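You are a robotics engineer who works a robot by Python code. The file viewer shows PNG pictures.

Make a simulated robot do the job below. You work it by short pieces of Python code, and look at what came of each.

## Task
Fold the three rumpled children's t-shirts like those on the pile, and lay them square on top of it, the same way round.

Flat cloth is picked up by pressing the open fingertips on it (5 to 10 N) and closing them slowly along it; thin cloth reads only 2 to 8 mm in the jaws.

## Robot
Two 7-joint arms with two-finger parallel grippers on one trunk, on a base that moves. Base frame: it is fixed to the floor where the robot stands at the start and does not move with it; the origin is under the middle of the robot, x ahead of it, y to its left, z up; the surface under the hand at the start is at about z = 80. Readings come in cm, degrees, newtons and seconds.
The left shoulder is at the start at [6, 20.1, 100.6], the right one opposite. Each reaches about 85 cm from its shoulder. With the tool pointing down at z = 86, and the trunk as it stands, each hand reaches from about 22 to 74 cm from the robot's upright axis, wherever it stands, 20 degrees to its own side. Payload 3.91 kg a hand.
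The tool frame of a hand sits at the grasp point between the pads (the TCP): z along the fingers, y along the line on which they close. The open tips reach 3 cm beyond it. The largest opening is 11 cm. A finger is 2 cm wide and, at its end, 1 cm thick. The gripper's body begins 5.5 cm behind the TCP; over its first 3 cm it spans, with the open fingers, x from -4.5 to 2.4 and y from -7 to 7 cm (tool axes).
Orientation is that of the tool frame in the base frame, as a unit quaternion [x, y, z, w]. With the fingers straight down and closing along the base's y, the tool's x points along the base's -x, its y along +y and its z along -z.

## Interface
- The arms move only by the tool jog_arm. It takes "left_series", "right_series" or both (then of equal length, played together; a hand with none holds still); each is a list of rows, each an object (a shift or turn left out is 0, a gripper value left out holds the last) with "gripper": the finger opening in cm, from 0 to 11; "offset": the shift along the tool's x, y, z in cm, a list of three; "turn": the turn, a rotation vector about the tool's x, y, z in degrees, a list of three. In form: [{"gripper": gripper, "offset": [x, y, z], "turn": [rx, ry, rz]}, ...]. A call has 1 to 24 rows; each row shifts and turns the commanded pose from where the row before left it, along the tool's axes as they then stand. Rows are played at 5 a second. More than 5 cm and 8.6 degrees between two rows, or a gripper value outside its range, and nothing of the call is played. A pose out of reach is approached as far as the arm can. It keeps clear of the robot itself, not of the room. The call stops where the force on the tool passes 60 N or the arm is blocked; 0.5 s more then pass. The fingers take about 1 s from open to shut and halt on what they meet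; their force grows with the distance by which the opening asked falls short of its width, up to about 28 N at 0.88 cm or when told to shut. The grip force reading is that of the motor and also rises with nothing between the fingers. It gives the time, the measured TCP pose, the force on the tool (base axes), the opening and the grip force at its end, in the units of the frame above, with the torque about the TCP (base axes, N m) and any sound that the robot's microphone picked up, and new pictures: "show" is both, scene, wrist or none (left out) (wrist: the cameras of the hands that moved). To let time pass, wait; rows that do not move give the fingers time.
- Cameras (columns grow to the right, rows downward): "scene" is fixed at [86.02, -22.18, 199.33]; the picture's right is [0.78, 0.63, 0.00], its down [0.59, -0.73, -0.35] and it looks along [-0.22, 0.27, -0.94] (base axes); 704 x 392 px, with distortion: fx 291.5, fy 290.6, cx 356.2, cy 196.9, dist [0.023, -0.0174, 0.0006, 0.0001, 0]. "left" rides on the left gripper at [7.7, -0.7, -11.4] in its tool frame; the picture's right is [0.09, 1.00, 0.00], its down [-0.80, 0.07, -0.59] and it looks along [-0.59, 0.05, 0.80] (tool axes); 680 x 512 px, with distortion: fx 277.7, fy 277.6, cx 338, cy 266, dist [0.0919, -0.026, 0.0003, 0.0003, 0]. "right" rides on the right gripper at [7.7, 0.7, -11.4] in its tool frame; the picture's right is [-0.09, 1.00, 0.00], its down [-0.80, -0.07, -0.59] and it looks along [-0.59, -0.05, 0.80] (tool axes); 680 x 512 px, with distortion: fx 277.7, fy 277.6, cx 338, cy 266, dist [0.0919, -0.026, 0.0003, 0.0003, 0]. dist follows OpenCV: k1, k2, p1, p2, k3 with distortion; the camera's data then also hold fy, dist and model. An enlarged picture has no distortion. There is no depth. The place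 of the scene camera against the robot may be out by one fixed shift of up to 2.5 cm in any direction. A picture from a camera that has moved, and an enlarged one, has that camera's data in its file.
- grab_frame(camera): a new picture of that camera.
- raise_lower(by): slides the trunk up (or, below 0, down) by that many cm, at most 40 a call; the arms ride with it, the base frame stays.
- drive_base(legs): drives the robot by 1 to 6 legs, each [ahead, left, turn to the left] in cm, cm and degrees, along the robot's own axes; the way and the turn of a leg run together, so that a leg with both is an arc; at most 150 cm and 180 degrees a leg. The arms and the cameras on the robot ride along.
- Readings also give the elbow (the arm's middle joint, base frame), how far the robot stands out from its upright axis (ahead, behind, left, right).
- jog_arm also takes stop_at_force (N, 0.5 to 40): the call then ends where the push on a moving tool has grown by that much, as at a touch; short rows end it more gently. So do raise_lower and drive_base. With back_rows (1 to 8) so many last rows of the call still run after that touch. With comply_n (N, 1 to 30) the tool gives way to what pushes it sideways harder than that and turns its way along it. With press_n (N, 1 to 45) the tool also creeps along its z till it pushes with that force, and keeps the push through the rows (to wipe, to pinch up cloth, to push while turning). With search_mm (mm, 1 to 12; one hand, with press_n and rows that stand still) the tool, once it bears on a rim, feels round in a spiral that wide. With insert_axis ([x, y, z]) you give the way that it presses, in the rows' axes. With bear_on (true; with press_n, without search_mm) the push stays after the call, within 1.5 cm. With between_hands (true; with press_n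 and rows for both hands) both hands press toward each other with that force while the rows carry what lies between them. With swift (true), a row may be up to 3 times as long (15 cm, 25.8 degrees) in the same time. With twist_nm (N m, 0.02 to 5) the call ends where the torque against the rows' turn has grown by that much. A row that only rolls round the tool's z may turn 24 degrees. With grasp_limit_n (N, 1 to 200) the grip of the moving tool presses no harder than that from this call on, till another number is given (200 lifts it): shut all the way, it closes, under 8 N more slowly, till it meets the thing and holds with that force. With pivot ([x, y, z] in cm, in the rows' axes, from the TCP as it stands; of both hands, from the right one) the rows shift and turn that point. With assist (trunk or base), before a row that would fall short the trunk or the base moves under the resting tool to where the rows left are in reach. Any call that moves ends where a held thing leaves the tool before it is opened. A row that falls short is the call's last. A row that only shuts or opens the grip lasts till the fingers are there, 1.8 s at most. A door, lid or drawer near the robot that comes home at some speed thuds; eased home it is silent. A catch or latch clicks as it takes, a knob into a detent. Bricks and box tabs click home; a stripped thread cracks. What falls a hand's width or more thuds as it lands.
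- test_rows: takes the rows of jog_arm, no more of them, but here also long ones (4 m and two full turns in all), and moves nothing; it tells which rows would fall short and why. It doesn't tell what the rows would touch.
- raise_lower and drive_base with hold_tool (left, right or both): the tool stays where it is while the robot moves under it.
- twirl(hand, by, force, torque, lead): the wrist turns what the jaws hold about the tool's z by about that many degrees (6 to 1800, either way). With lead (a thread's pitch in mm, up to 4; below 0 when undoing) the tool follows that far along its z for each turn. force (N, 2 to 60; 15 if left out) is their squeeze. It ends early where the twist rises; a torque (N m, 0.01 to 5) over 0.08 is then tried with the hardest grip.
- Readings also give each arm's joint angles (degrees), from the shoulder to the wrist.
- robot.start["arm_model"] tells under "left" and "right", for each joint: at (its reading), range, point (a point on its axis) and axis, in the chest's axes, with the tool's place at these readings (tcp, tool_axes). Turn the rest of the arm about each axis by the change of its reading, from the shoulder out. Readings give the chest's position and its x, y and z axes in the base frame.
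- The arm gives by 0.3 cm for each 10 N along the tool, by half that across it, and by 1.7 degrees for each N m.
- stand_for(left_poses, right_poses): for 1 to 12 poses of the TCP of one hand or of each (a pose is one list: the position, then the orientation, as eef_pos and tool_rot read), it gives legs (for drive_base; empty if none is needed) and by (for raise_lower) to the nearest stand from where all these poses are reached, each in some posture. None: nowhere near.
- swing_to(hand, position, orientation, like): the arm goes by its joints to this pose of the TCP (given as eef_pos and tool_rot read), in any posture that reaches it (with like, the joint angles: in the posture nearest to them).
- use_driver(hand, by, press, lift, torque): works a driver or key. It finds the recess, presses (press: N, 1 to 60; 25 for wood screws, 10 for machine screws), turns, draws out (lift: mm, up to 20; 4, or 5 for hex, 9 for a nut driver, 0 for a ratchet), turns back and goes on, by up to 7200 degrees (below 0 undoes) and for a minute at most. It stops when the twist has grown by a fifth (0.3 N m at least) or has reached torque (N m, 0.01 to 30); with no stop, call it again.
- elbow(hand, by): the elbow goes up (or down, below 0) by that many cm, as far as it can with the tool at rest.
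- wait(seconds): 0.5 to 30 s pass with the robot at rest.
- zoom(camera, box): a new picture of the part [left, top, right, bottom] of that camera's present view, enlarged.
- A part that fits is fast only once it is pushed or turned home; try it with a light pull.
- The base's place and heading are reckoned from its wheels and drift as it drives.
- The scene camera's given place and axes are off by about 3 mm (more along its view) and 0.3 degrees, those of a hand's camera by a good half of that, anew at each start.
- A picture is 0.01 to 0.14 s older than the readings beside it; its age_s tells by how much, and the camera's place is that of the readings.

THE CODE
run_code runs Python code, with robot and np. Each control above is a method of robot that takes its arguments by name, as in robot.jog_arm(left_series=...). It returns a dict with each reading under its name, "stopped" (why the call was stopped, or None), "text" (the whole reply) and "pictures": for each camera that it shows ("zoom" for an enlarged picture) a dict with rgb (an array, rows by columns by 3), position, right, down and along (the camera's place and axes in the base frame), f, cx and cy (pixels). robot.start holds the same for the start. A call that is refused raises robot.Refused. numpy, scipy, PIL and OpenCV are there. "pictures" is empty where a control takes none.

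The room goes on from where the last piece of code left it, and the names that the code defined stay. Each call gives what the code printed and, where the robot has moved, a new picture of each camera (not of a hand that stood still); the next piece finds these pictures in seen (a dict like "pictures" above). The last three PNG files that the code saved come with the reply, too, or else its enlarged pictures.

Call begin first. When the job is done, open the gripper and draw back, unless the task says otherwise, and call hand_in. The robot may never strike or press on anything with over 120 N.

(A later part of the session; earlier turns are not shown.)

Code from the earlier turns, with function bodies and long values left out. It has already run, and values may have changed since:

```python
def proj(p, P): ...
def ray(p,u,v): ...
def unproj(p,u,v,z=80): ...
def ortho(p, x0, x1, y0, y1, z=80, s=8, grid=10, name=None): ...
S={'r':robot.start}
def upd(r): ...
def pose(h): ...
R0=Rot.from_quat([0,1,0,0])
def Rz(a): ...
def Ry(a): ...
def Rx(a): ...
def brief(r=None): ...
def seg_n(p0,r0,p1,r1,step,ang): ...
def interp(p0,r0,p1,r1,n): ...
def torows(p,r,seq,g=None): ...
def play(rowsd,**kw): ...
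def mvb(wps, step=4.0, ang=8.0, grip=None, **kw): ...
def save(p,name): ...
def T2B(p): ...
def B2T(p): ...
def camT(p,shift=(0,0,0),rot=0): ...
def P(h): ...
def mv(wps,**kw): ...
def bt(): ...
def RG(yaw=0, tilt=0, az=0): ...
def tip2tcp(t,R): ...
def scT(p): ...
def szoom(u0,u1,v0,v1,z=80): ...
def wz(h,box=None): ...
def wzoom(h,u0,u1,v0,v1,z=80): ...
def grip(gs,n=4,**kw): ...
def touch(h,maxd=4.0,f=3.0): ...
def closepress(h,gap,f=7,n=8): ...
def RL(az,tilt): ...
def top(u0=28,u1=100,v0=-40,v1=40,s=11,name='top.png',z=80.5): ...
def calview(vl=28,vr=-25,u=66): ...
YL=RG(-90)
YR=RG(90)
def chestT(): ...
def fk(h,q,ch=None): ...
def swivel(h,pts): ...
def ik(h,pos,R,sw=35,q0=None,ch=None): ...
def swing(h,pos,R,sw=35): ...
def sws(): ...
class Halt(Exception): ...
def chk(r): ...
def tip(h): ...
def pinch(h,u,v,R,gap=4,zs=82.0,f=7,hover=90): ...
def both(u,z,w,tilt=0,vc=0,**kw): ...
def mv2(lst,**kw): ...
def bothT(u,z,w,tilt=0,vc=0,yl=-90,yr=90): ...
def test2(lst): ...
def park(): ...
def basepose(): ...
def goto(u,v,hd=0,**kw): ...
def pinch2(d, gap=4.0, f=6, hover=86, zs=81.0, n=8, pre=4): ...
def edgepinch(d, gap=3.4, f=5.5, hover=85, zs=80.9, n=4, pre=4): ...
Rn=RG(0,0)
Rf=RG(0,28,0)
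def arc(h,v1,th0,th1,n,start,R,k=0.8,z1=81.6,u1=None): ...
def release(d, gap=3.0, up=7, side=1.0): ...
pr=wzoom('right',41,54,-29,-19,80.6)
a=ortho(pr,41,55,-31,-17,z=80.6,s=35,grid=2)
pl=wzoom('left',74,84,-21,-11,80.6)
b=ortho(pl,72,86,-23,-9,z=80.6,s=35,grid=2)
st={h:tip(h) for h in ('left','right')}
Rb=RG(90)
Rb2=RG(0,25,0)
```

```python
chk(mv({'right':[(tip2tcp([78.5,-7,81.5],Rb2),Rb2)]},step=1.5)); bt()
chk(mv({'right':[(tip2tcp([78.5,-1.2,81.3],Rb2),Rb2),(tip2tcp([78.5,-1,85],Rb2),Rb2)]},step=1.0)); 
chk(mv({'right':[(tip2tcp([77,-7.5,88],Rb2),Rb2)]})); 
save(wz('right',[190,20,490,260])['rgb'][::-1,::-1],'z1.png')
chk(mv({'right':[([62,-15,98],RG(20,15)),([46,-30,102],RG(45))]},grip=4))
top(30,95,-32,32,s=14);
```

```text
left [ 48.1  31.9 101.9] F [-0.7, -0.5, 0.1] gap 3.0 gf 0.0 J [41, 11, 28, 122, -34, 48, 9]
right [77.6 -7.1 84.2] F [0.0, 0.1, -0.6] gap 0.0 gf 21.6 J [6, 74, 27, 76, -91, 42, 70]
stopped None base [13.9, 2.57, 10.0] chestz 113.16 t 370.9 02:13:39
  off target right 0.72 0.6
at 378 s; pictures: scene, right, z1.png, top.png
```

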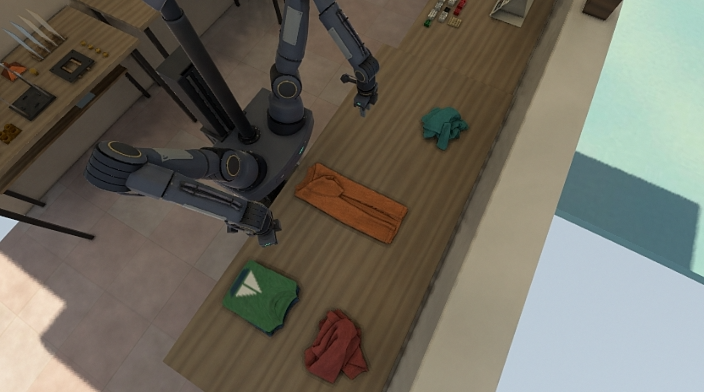

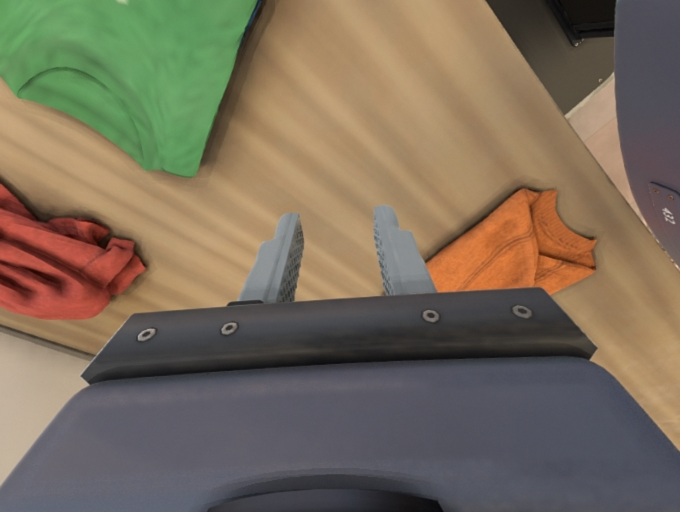

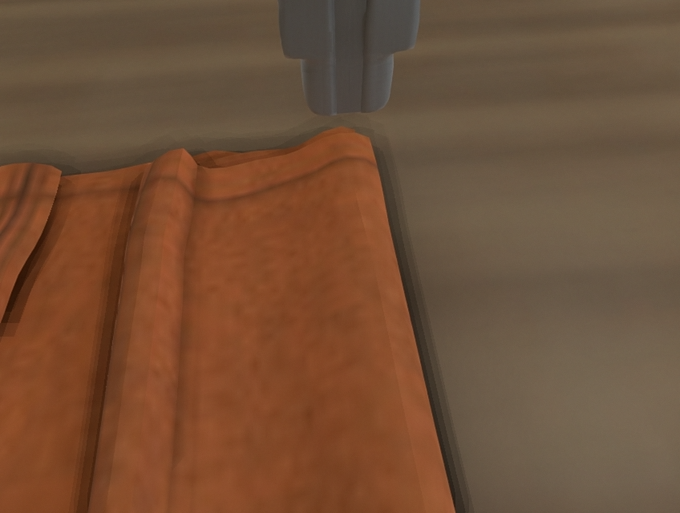

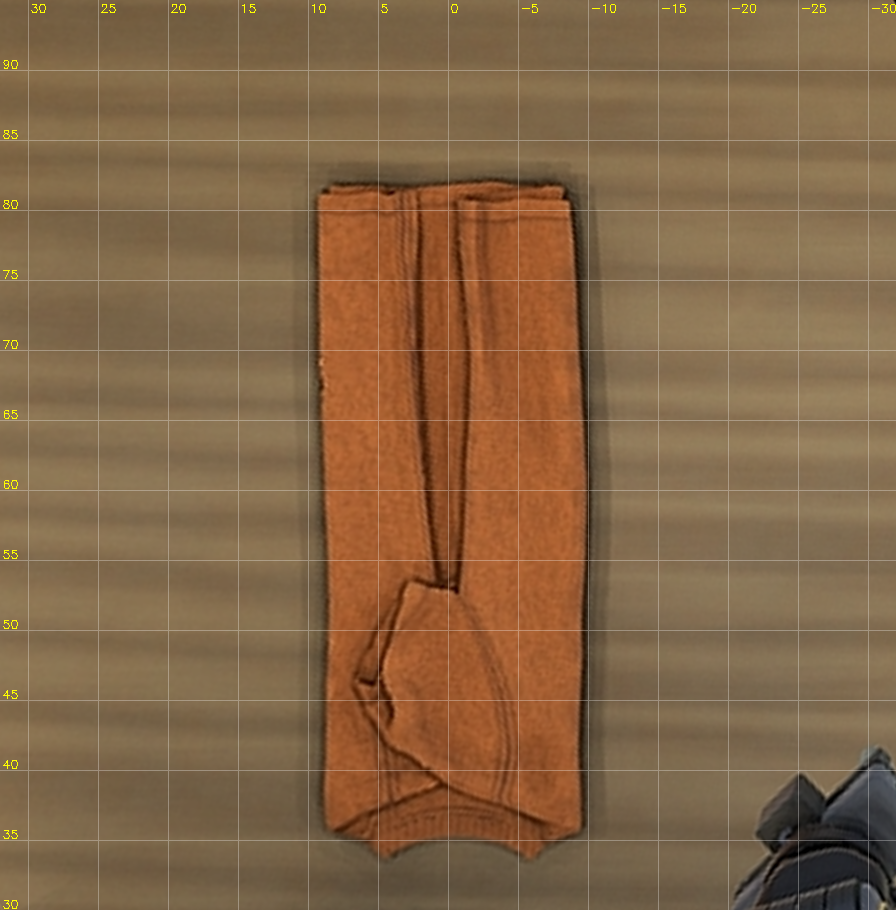

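```python
for h,pos,R in (('left',tip2tcp([80.5,7,80.5],YL),YL),('right',tip2tcp([80.5,-7,80.5],YR),YR),('left',tip2tcp([80.5,7,86],YL),YL)):
    q,e=ik(h,pos,R,35); print(h,np.round(q),round(e,2),np.round(fk(h,q)[2][3]))
swing('left',tip2tcp([76,12,90],YL),YL,35); swing('right',tip2tcp([76,-12,90],YR),YR,35); bt()
print(test2([bothT(80.6,85,14),bothT(80.6,80.5,14),bothT(70,92,14),bothT(58,95,14)]))
```

```text
left [ -5.  88.  15.  31. -38.  69. -68.] 0.0 [ 54.  18. 115.]
right [ -5.  88.  15.  31. -38.  68. -68.] 0.0 [ 54. -18. 115.]
left [ -6.  82.  15.  34. -37.  72. -67.] 0.0 [ 53.  19. 119.]
left [76. 12. 93.] F [0.3, 0.7, -0.9] gap 3.0 gf 0.1 J [0, 65, 17, 59, -39, 65, -63]
right [ 75.8 -12.1  92.9] F [-0.3, -0.2, -0.2] gap 4.01 gf 0.0 J [0, 65, 16, 60, -39, 65, -63]
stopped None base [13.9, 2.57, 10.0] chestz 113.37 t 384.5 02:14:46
every row is in reach
at 385 s; pictures: scene, right, left
```

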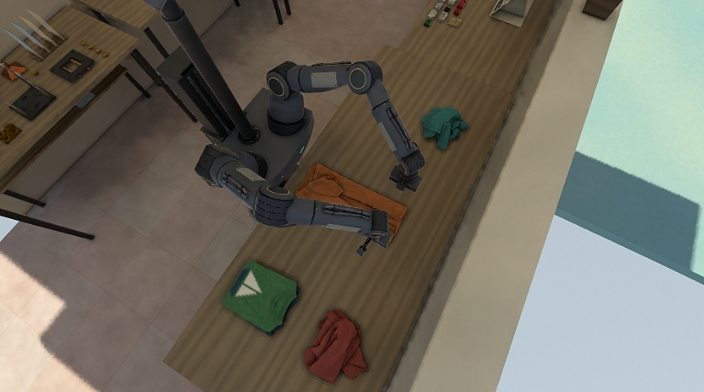

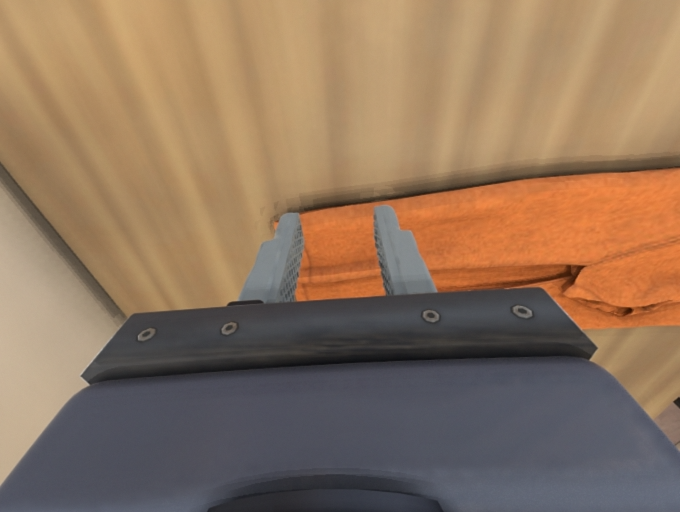

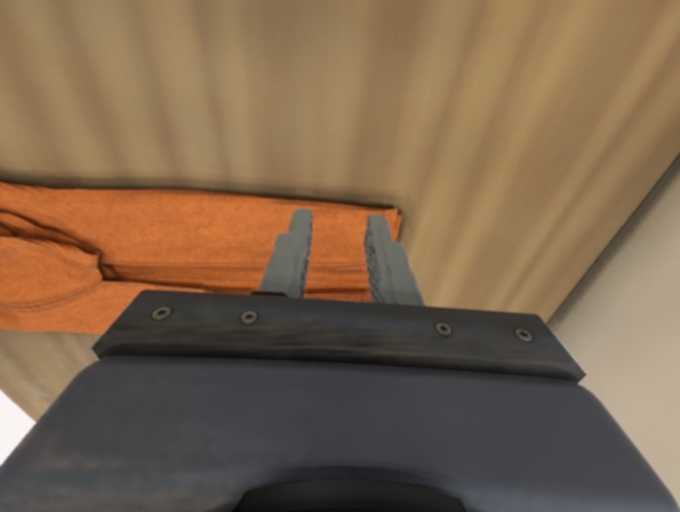

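```python
r=edgepinch({'left':(78.7,7.2,YL,(1,0)),'right':(78.7,-6.6,YR,(1,0))},gap=4.0,zs=81.3)
st={h:tip(h) for h in ('left','right')}
def arcu(start,u1,v1,th0,th1,n,R,k=0.7,z1=82.3):
    u0,v0,z0=start; r=abs(u0-u1)/2; out=[]
    for th in np.linspace(th0,th1,n+1)[1:]:
        s=th/180; t=np.radians(th); f=(1-np.cos(t))/2*0.5+s*0.5
        z=z0+(z1-z0)*s+r*k*(np.sin(t)*0.7+0.3*(1-abs(1-2*s)))
        out.append((tip2tcp([u0+(u1-u0)*f,v0+(v1-v0)*s,z],R),R))
    return out
chk(mv({'left':arcu(st['left'],38.8,6.7,0,75,10,YL),'right':arcu(st['right'],38.8,-7.1,0,75,10,YR)})); bt()
top(30,95,-32,32,s=14);
```

```text
left tip [78.92  7.52 80.39] gap 0.79 gf 5.1 F [0.7, -0.4, 5.9]
right tip [79.   -6.87 80.52] gap 0.4 gf 28.1 F [1.2, 0.3, 4.4]
left [63.3  7.3 97.1] F [0.1, 0.5, 0.2] gap 0.77 gf 3.5 J [-7, 48, 15, 92, -38, 55, -46]
right [63.3 -7.1 97. ] F [0.4, 0.4, 0.6] gap 0.39 gf 28.6 J [-7, 48, 15, 92, -37, 55, -46]
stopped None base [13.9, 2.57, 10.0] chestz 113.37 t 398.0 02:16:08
at 398 s; pictures: scene, right, left, top.png
```

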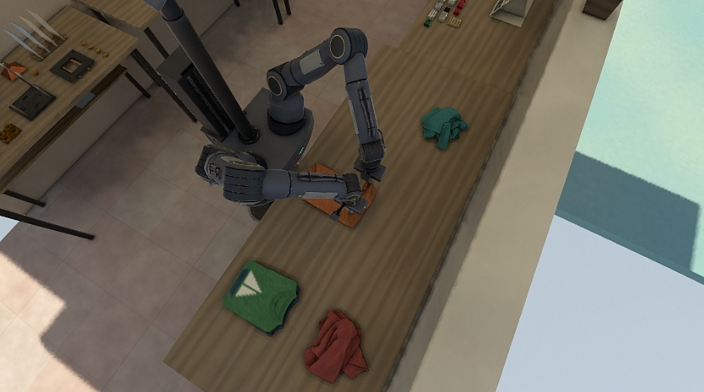

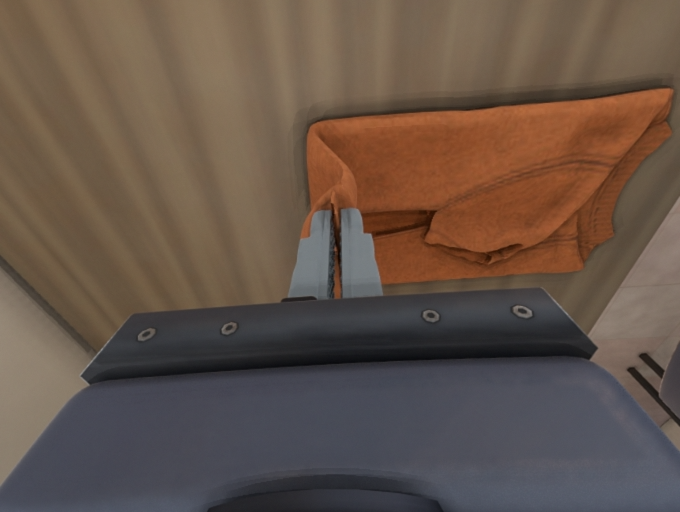

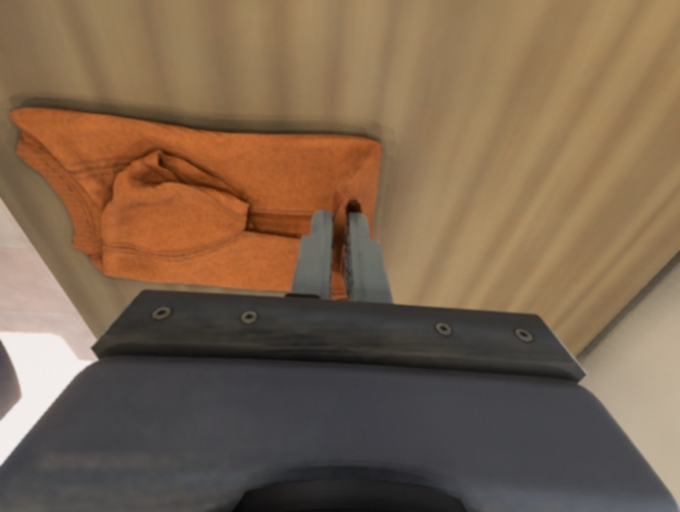

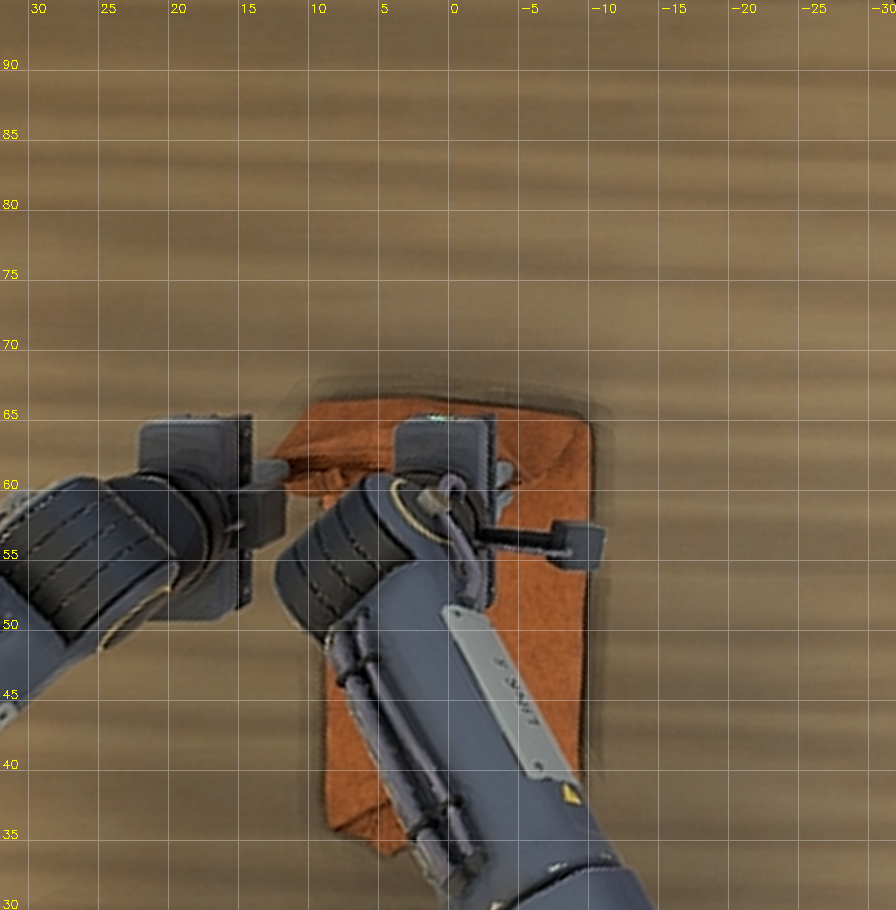

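```python
grip({'left':0,'right':0},3); bt()
goto(5,0); bt()
print(test2([{'left':a,'right':b} for a,b in zip(arcu(st['left'],38.8,6.7,110,180,8,YL),arcu(st['right'],38.8,-7.1,110,180,8,YR))]))
```

```text
left [63.3  7.3 97.1] F [0.5, 0.5, -0.3] gap 0.77 gf 3.3 J [-7, 48, 15, 92, -38, 55, -46]
right [63.3 -7.  97. ] F [0.1, 0.1, 0.8] gap 0.39 gf 28.5 J [-8, 48, 15, 92, -38, 55, -46]
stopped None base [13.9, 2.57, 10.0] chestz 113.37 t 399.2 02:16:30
base [4.82 0.01 0.1 ]
left [54.   7.2 97. ] F [0.7, -0.8, 1.0] gap 0.77 gf 3.5 J [-7, 48, 15, 92, -38, 55, -46]
right [54.1 -7.  97. ] F [-0.1, 0.5, -0.3] gap 0.39 gf 28.4 J [-8, 48, 15, 92, -38, 55, -46]
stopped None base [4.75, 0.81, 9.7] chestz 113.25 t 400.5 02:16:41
every row is in reach
at 401 s; pictures: scene, right, left
```

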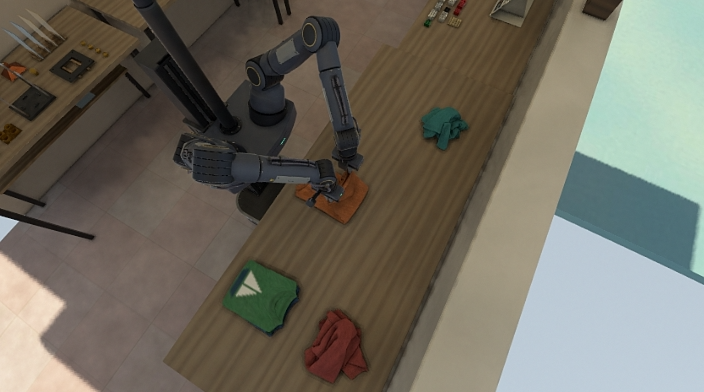

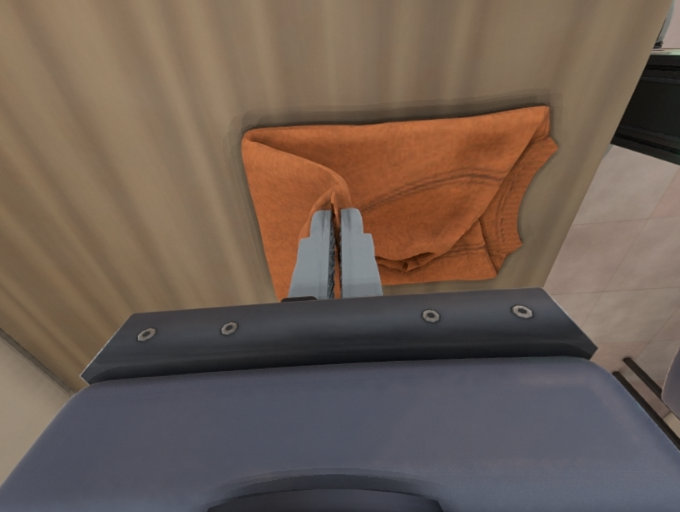

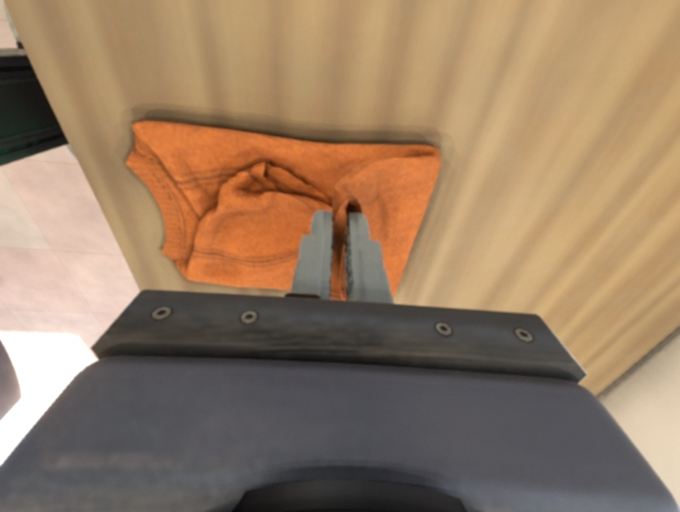

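```python
chk(mv({'left':arcu(st['left'],38.8,6.7,110,180,8,YL),'right':arcu(st['right'],38.8,-7.1,110,180,8,YR)},step=2)); bt()
save(wz('left',[140,40,540,300])['rgb'][::-1,::-1],'z1.png')
release({'left':(-1,0),'right':(-1,0)},gap=3.5)
chk(mv({'left':[([38,30,102],YL)],'right':[([38,-30,102],YR)]}))
top(28,68,-20,20,s=22,z=82);
```

```text
left [38.8  6.6 85.3] F [-1.3, -0.6, 0.2] gap 0.77 gf 3.6 J [-22, 55, -3, 121, -56, 20, -14]
right [38.9 -7.3 85.5] F [1.0, -0.2, 0.3] gap 0.39 gf 27.8 J [-22, 54, -3, 122, -56, 20, -14]
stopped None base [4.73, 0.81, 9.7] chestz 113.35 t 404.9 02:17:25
at 409 s; pictures: scene, right, left, z1.png, top.png
```

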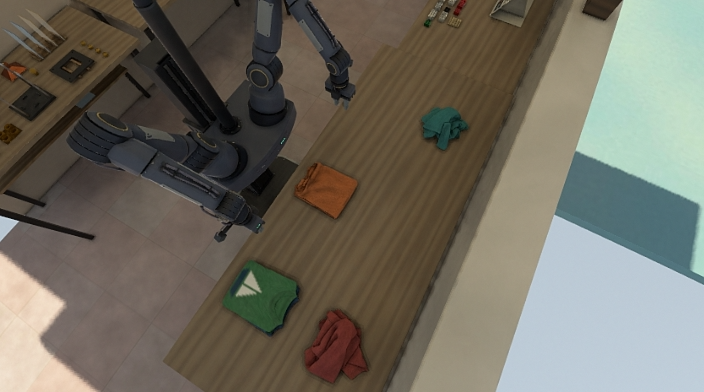

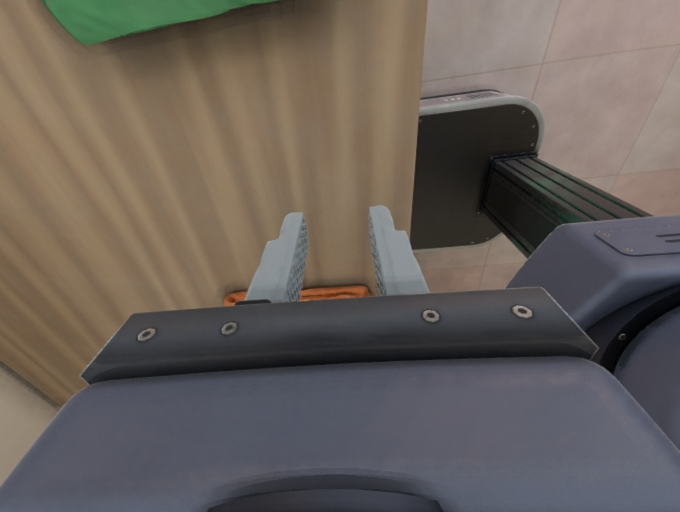

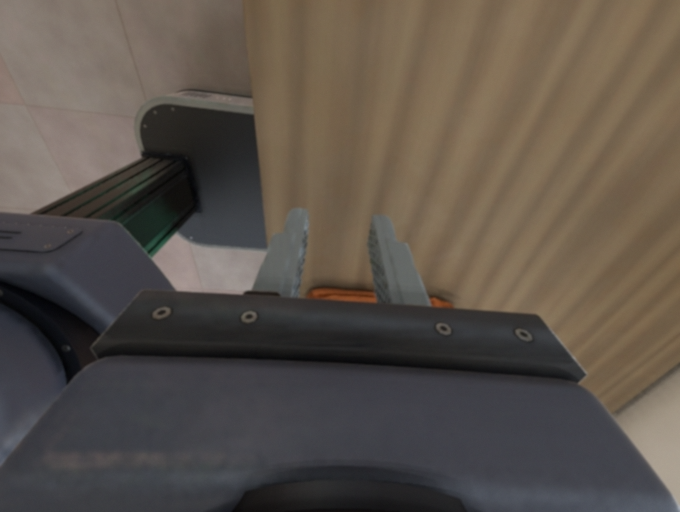

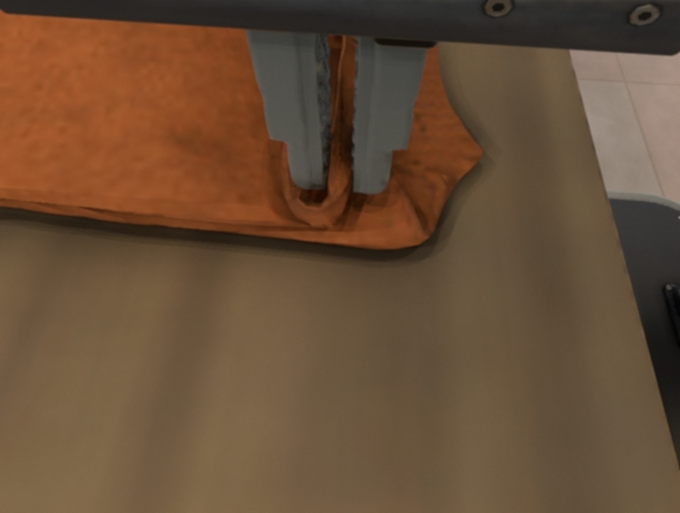

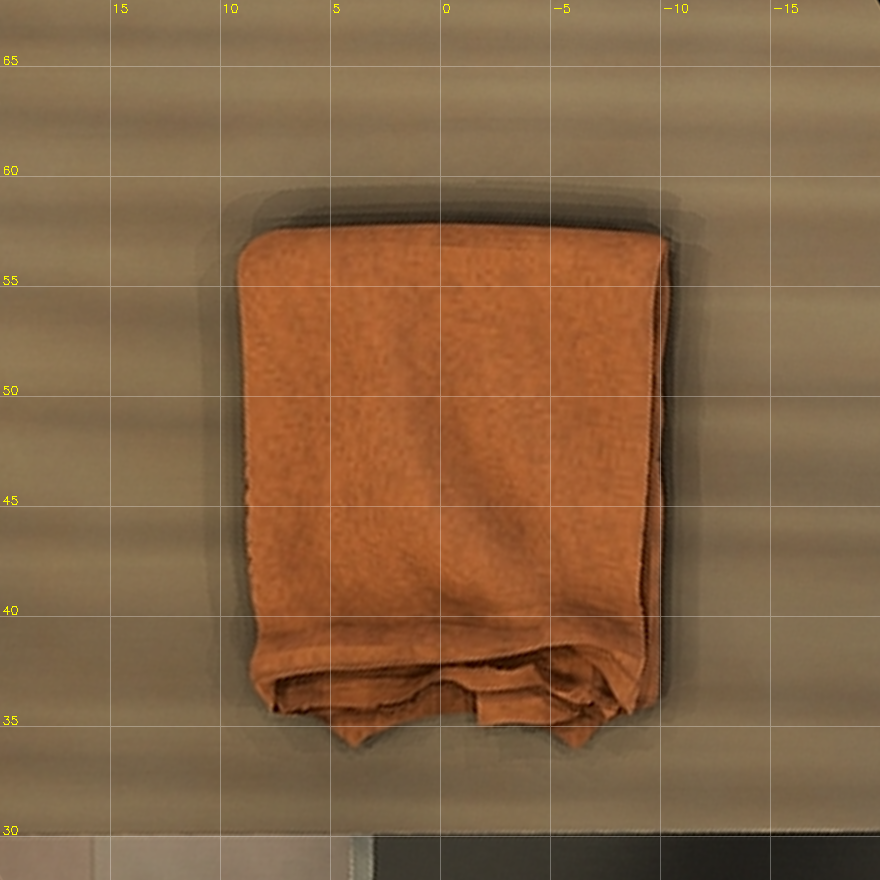

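```python
Rs=RL(90,25)
chk(mv({'right':[([40,-22,96],RL(90,15)),([40,-15,88],Rs)]},grip=11)); bt()
save(wz('right',[160,60,520,300])['rgb'][::-1,::-1],'z1.png')
```

```text
left [ 37.7  29.8 101.9] F [0.2, -1.0, 0.3] gap 3.44 gf 0.2 J [17, 9, 5, 125, -29, 46, -82]
right [ 39.9 -14.8  87.9] F [-0.2, -1.1, 0.3] gap 11.02 gf 0.0 J [22, 43, 13, 125, -16, 14, -87]
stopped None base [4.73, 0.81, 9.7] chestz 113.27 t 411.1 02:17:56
at 411 s; pictures: scene, right, z1.png
```

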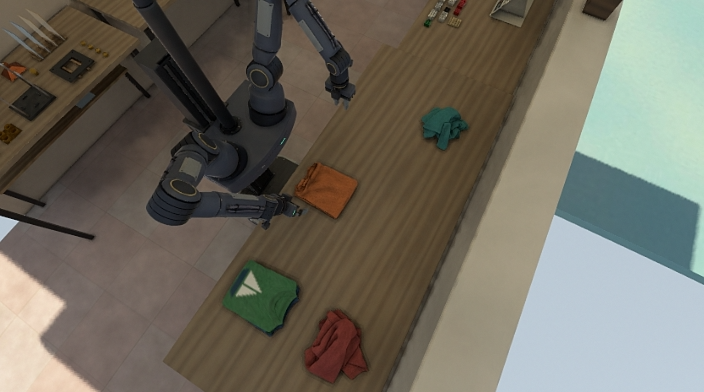

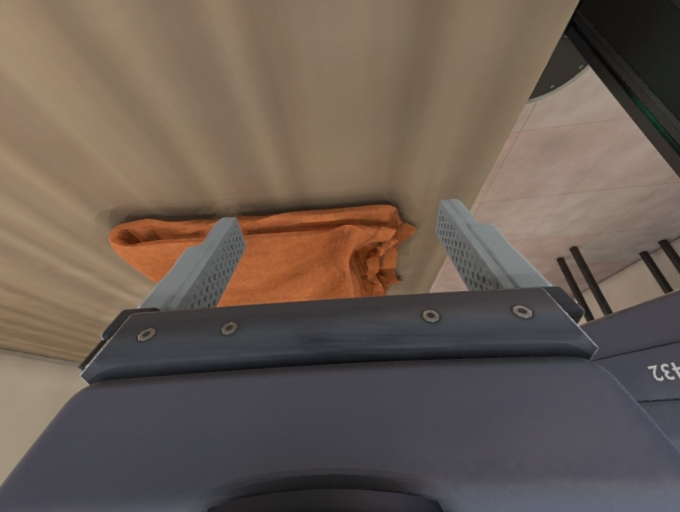

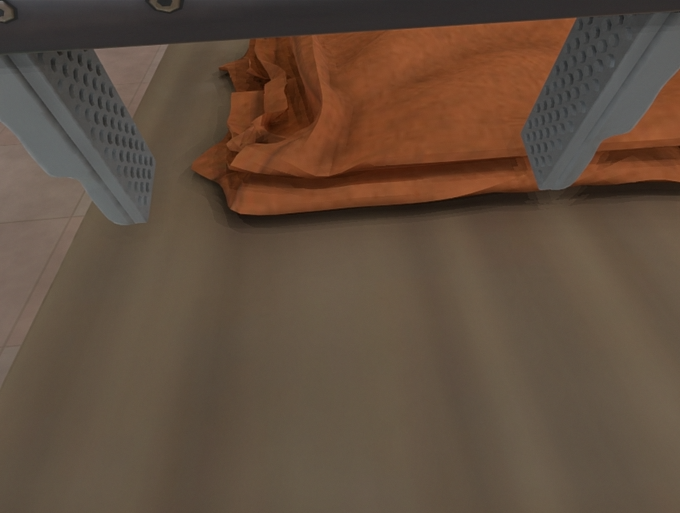

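```python
chk(mv({'right':[([42,-14,95],YR)],'left':[([42,14,95],YL)]},grip=0))
def stroke(h,pts,R,step=1.0):
    return chk(mv({h:[(tip2tcp(p,R),R) for p in pts]},step=step))
chk(mv({'right':[(tip2tcp([41,-5,86],YR),YR)]}))
stroke('right',[[41,-5,82.9],[38,-5,82.5],[36.3,-5,82.0]],YR); bt()
stroke('right',[[36,-5,86],[41,1,86]],YR,step=3)
stroke('right',[[40.5,1,83.0],[38,1,82.5],[36.3,1,82.0]],YR); bt()
stroke('right',[[36,1,86]],YR,step=3)
chk(mv({'right':[([40,-15,92],RL(90,10)),([40,-15,88],Rs)]},grip=11))
save(wz('right',[160,60,520,300])['rgb'][::-1,::-1],'z1.png')
top(28,68,-20,20,s=22,z=82);
```

```text
left [42.2 13.9 94.6] F [-0.3, -0.5, -1.0] gap 0.0 gf 22.0 J [-6, 34, 6, 121, -41, 37, -43]
right [36.4 -4.5 84.9] F [-0.2, 0.5, 1.0] gap 0.0 gf 21.6 J [-40, 58, -16, 124, -23, 10, -38]
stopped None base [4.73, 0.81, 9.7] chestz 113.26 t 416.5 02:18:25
left [42.2 14.  94.6] F [-0.5, 0.1, 0.5] gap 0.0 gf 22.6 J [-6, 34, 6, 121, -41, 37, -43]
right [36.2  1.3 84.9] F [-0.9, -0.3, 0.4] gap 0.0 gf 22.4 J [-45, 62, -12, 117, -20, 15, -32]
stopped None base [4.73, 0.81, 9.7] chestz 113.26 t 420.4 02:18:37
at 423 s; pictures: scene, left, z1.png, top.png
```

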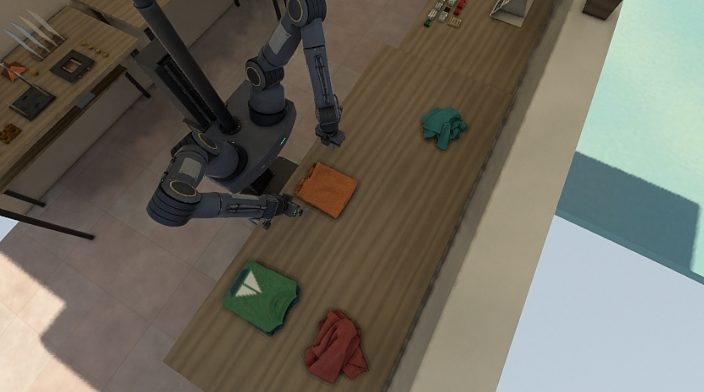

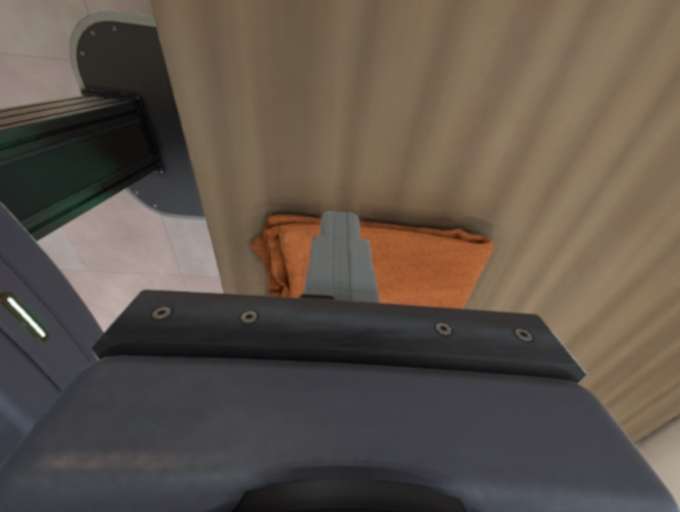

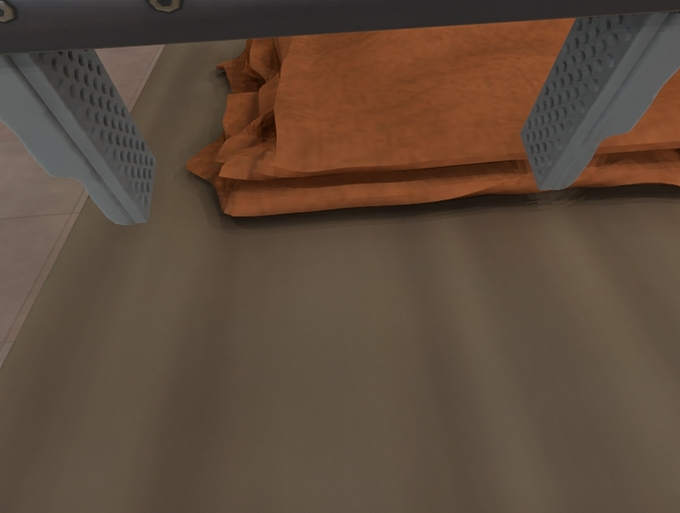

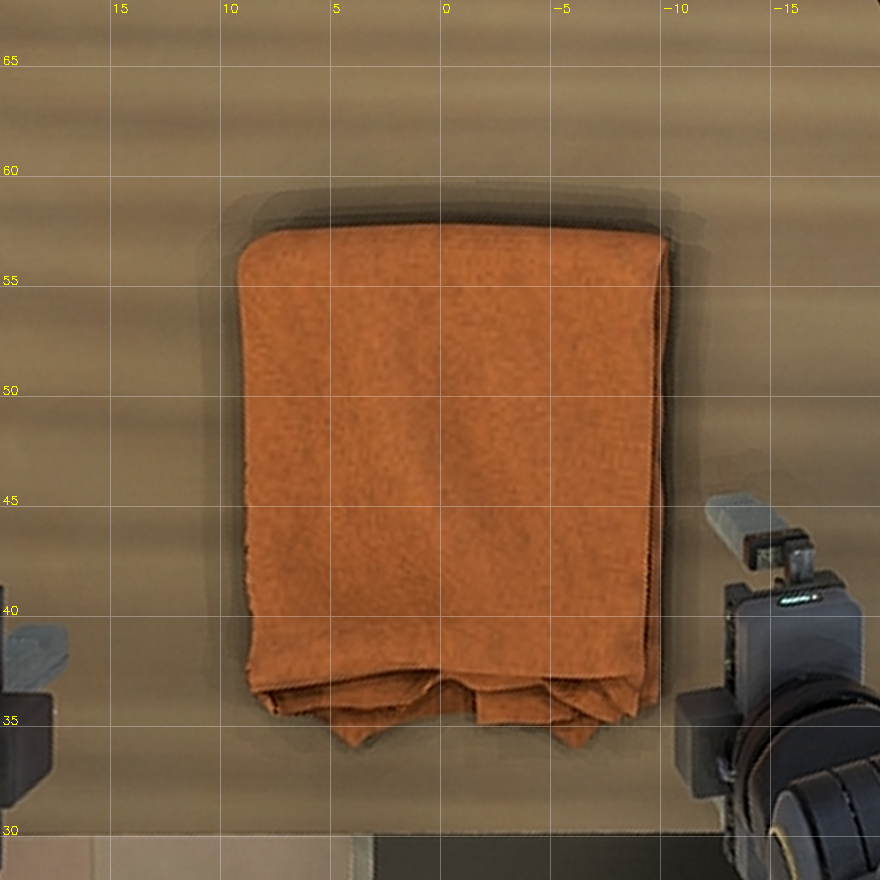

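```python
chk(mv({'left':[([40,30,100],YL)]},grip=6))
swing('right',tip2tcp([42,-0.6,90],R0),R0,35)
chk(mv({'right':[(tip2tcp([41.5,-0.6,83],R0),R0)]},step=2,grip=11))
r=touch('right',3,f=2.0); print(tip('right'),r['right_ft_force'])
def dragrows(h,vec,n):
    R=P(h)[1]; s=R.inv().apply(np.array(vec,float)/n); return [{'offset':[float(x) for x in s]}]*n
r=play({'right':[{'offset':[0,0,0]}]*2+dragrows('right',[-3,0,0],6)},press_n=2.5); bt()
top(24,64,-20,20,s=22,z=82);
```

```text
[41.64022183 -0.6529087  81.210006  ] [0.9, -0.5, 1.5]
left [ 39.9  30.3 100. ] F [-0.6, 0.7, 0.2] gap 6.03 gf 0.0 J [19, 14, 7, 122, -31, 44, -81]
right [38.6 -0.7 84. ] F [1.0, 1.3, 2.6] gap 10.97 gf 0.0 J [-22, 62, 8, 115, -64, 28, 90]
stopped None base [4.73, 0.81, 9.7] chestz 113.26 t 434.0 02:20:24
at 434 s; pictures: scene, right, left, top.png
```

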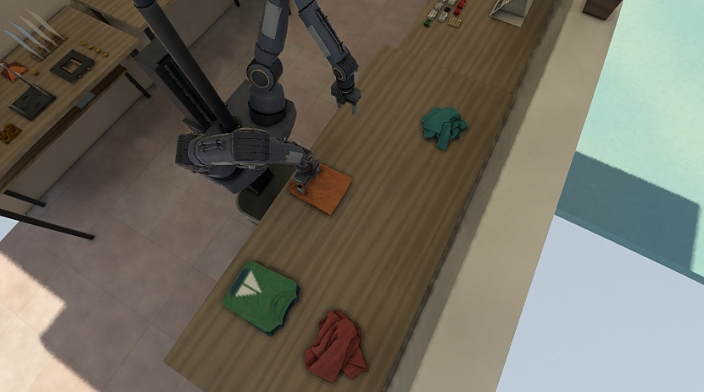

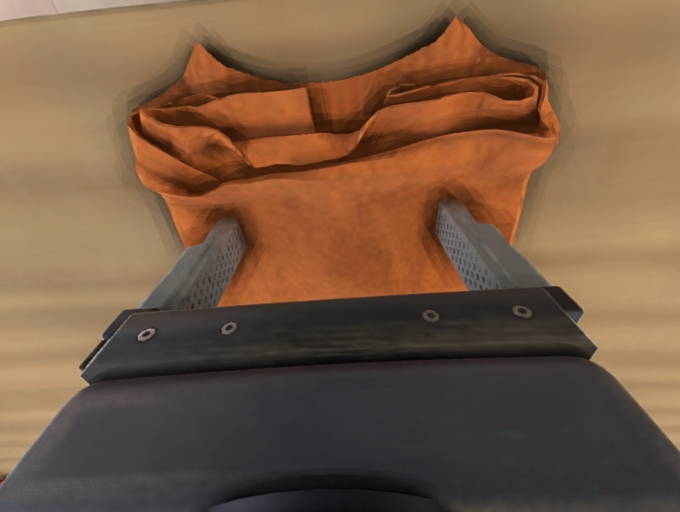

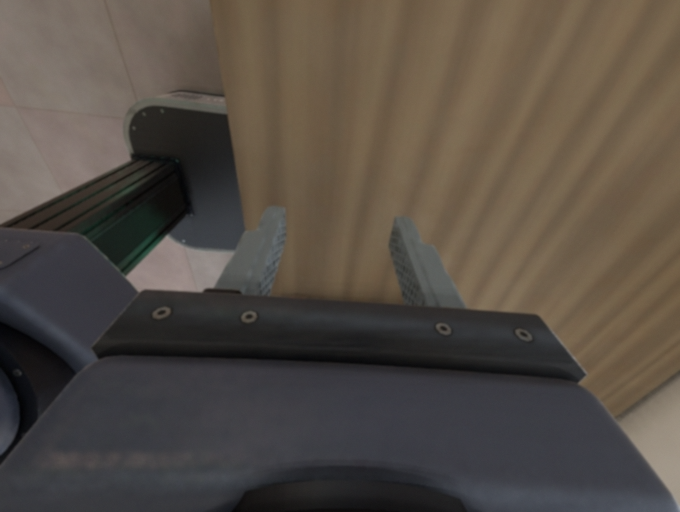

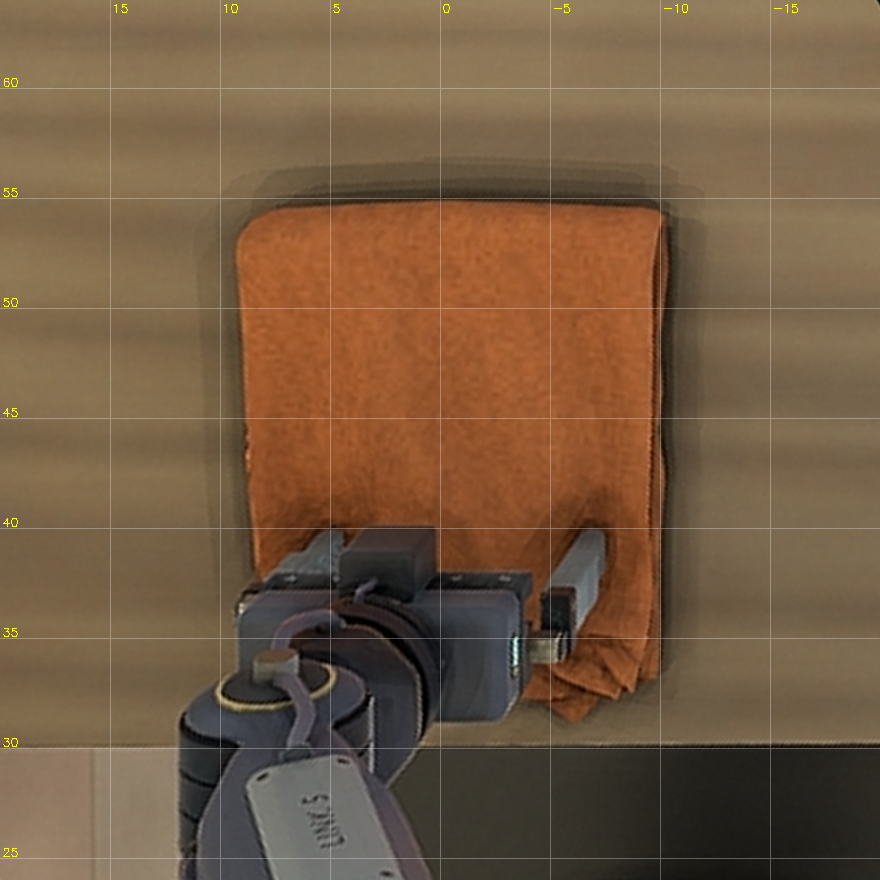

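```python
chk(mv({'right':[(tip2tcp([38.6,-0.6,85],R0),R0),(tip2tcp([44,-0.6,85],R0),R0),(tip2tcp([44,-0.6,83],R0),R0)]},step=2))
r=touch('right',3,f=1.5); print(tip('right'),r['right_ft_force'])
r=play({'right':[{'offset':[0,0,0]}]*2+dragrows('right',[-7.3,0,0],10)},press_n=2.0); bt()
t=tip('right'); chk(mv({'right':[(tip2tcp([t[0],t[1],91],R0),R0)]},step=2.5))
pr=wzoom('right',22,45,-12,12,80); ortho(pr,20,45,-14,14,z=80,s=28,grid=2,name='z1.png')
chk(mv({'right':[([38,-30,102],RG(45))]}))
top(18,58,-20,20,s=22,z=81.5);
```

```text
[43.94694825 -0.56641194 81.38000599] [0.9, 0.5, 2.4]
left [ 39.9  30.3 100. ] F [0.5, 0.4, -0.9] gap 6.03 gf 0.0 J [19, 14, 7, 122, -31, 44, -81]
right [36.6 -0.5 84.4] F [0.8, 1.0, 1.9] gap 10.96 gf 0.1 J [-26, 61, 5, 118, -65, 25, 94]
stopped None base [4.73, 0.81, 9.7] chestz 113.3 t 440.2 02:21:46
at 444 s; pictures: scene, right, z1.png, top.png
```

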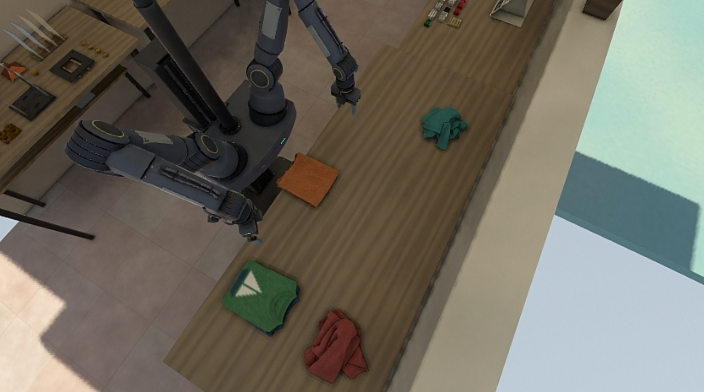

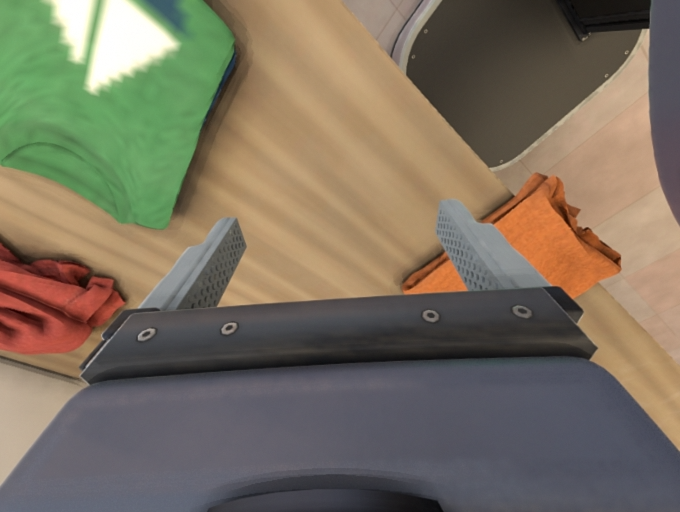

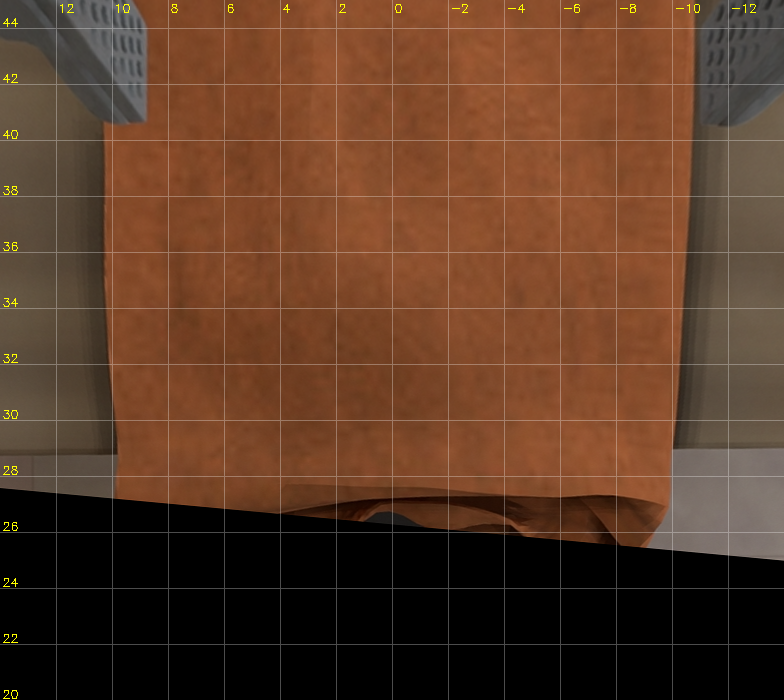

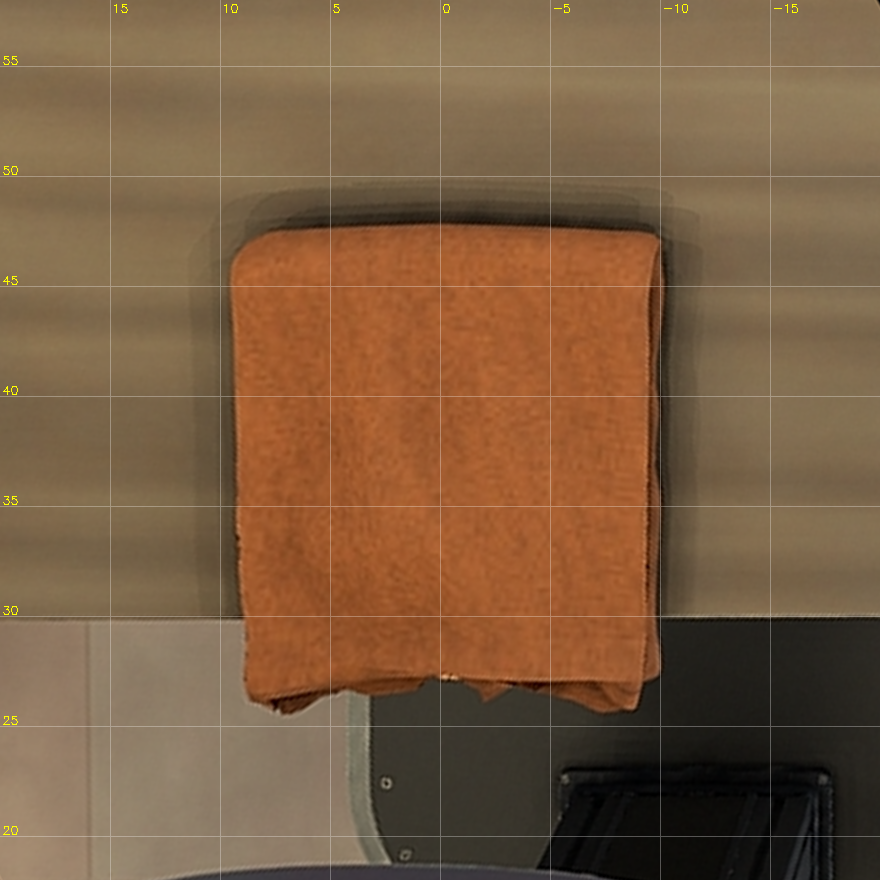

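```python
sc=scT(robot.grab_frame(camera='scene')['pictures']['scene'])
ortho(sc,-130,60,-110,110,z=78,s=4,grid=20,name='z1.png')
def chat(u,v,z): return (np.array([u,v,z],float),np.eye(3))
for cz in (113,100):
  for bu in (-18,-25):
    for tilt in (55,65,75):
        R=RG(-90,tilt); q,e=ik('left',tip2tcp([29.3,7,81],R),R,45,q0=[10,50,20,110,-120,40,20],ch=chat(bu,0,cz)); print(cz,bu,tilt,np.round(q),round(e,2))
for bu in (5,12):
    for tilt in (-35,-45,-55):
        R=RG(-90,tilt); q,e=ik('left',tip2tcp([55,7,85.5],R),R,35,ch=chat(bu,0,113)); print('place',bu,tilt,np.round(q),round(e,2))
```

```text
113 -18 55 [   3.   79.   15.  122. -160.   81.   57.] 0.0
113 -18 65 [ -10.   85.    2.  120. -161.   91.   74.] 0.05
113 -18 75 [ -14.   92.   -3.  116. -161.  102.   81.] 0.05
113 -25 55 [   6.   77.   18.  111. -160.   69.   49.] 0.0
113 -25 65 [ -12.   81.   -2.  110. -161.   76.   73.] 0.1
113 -25 75 [ -17.   88.   -8.  107. -161.   88.   82.] 0.09
100 -18 55 [   3.   57.   30.  132. -143.   75.   47.] 0.0
100 -18 65 [   0.   64.   25.  134. -154.   89.   54.] 0.0
100 -18 75 [  -5.   70.   16.  133. -161.  102.   62.] 0.02
100 -25 55 [   6.   57.   30.  120. -143.   65.   38.] 0.0
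100 -25 65 [   5.   62.   26.  122. -156.   77.   46.] 0.0
100 -25 75 [  -9.   65.    9.  122. -161.   85.   64.] 0.06
place 5 -35 [ -4.  80.  15.  47. -24.  94. -65.] 0.0
place 5 -45 [ -5.  90.  14.  28. -22. 110. -69.] 0.0
place 5 -55 [ -8.  91.  -4.  30.  -3. 112. -74.] 3.12
place 12 -35 [ -2.  71.  16.  71. -24.  81. -59.] 0.0
place 12 -45 [ -2.  77.  15.  60. -20.  93. -62.] 0.0
place 12 -55 [ -2.  85.  14.  48. -17. 106. -64.] 0.0
at 444 s; pictures: z1.png
```

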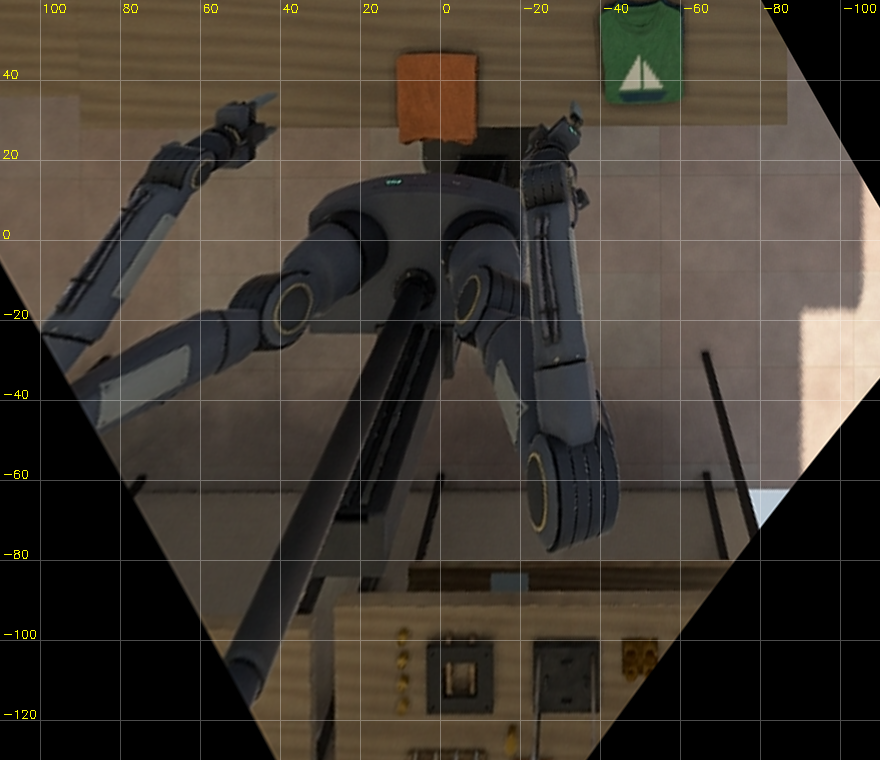

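```python
chk(mv({'right':[([40,-25,106],YR)],'left':[([40,25,106],YL)]},grip=7))
goto(-25,0)
upd(robot.raise_lower(by=-12)); bt()
TG=68
Rl,Rr=RG(-90,TG),RG(90,TG)
swing('left',tip2tcp([20,12,88],Rl),Rl,55); swing('right',tip2tcp([20,-12,88],Rr),Rr,55); bt(); print(sws())
print(test2([bothT(21,80,14,TG),bothT(28.3,80,14,TG),bothT(29.3,81,14,TG)]))
chk(mv2([bothT(21,80,14,TG,-0.2)],step=2.5)); bt()
```

```text
base [-25.42  -0.19   0.5 ]
left [10.2 25.5 94. ] F [0.3, 0.3, 0.7] gap 7.01 gf 0.1 J [12, 8, 13, 120, -27, 55, -73]
right [ 10.4 -24.8  94.1] F [0.2, 0.8, 0.2] gap 6.96 gf 0.1 J [31, 9, 34, 120, -31, 57, -69]
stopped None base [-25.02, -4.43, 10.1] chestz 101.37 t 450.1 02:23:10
left [17.2 11.9 89.1] F [0.5, -0.4, -0.3] gap 7.01 gf 0.1 J [17, 56, 39, 144, -157, 92, 43]
right [ 17.2 -11.9  89.1] F [-0.3, -1.1, 0.5] gap 6.96 gf 0.1 J [18, 56, 39, 146, -158, 94, 44]
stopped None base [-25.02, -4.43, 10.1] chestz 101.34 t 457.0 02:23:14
{'left': 53, 'right': 53}
every row is in reach
left [18.2  6.6 81.2] F [0.6, 0.0, -0.5] gap 7.01 gf 0.1 J [1, 73, 23, 133, -161, 99, 55]
right [18.3 -7.3 81.1] F [0.5, -0.6, 0.8] gap 6.96 gf 0.0 J [3, 72, 23, 134, -161, 99, 55]
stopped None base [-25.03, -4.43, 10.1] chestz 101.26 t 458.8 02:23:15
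at 459 s; pictures: scene, right, left
```

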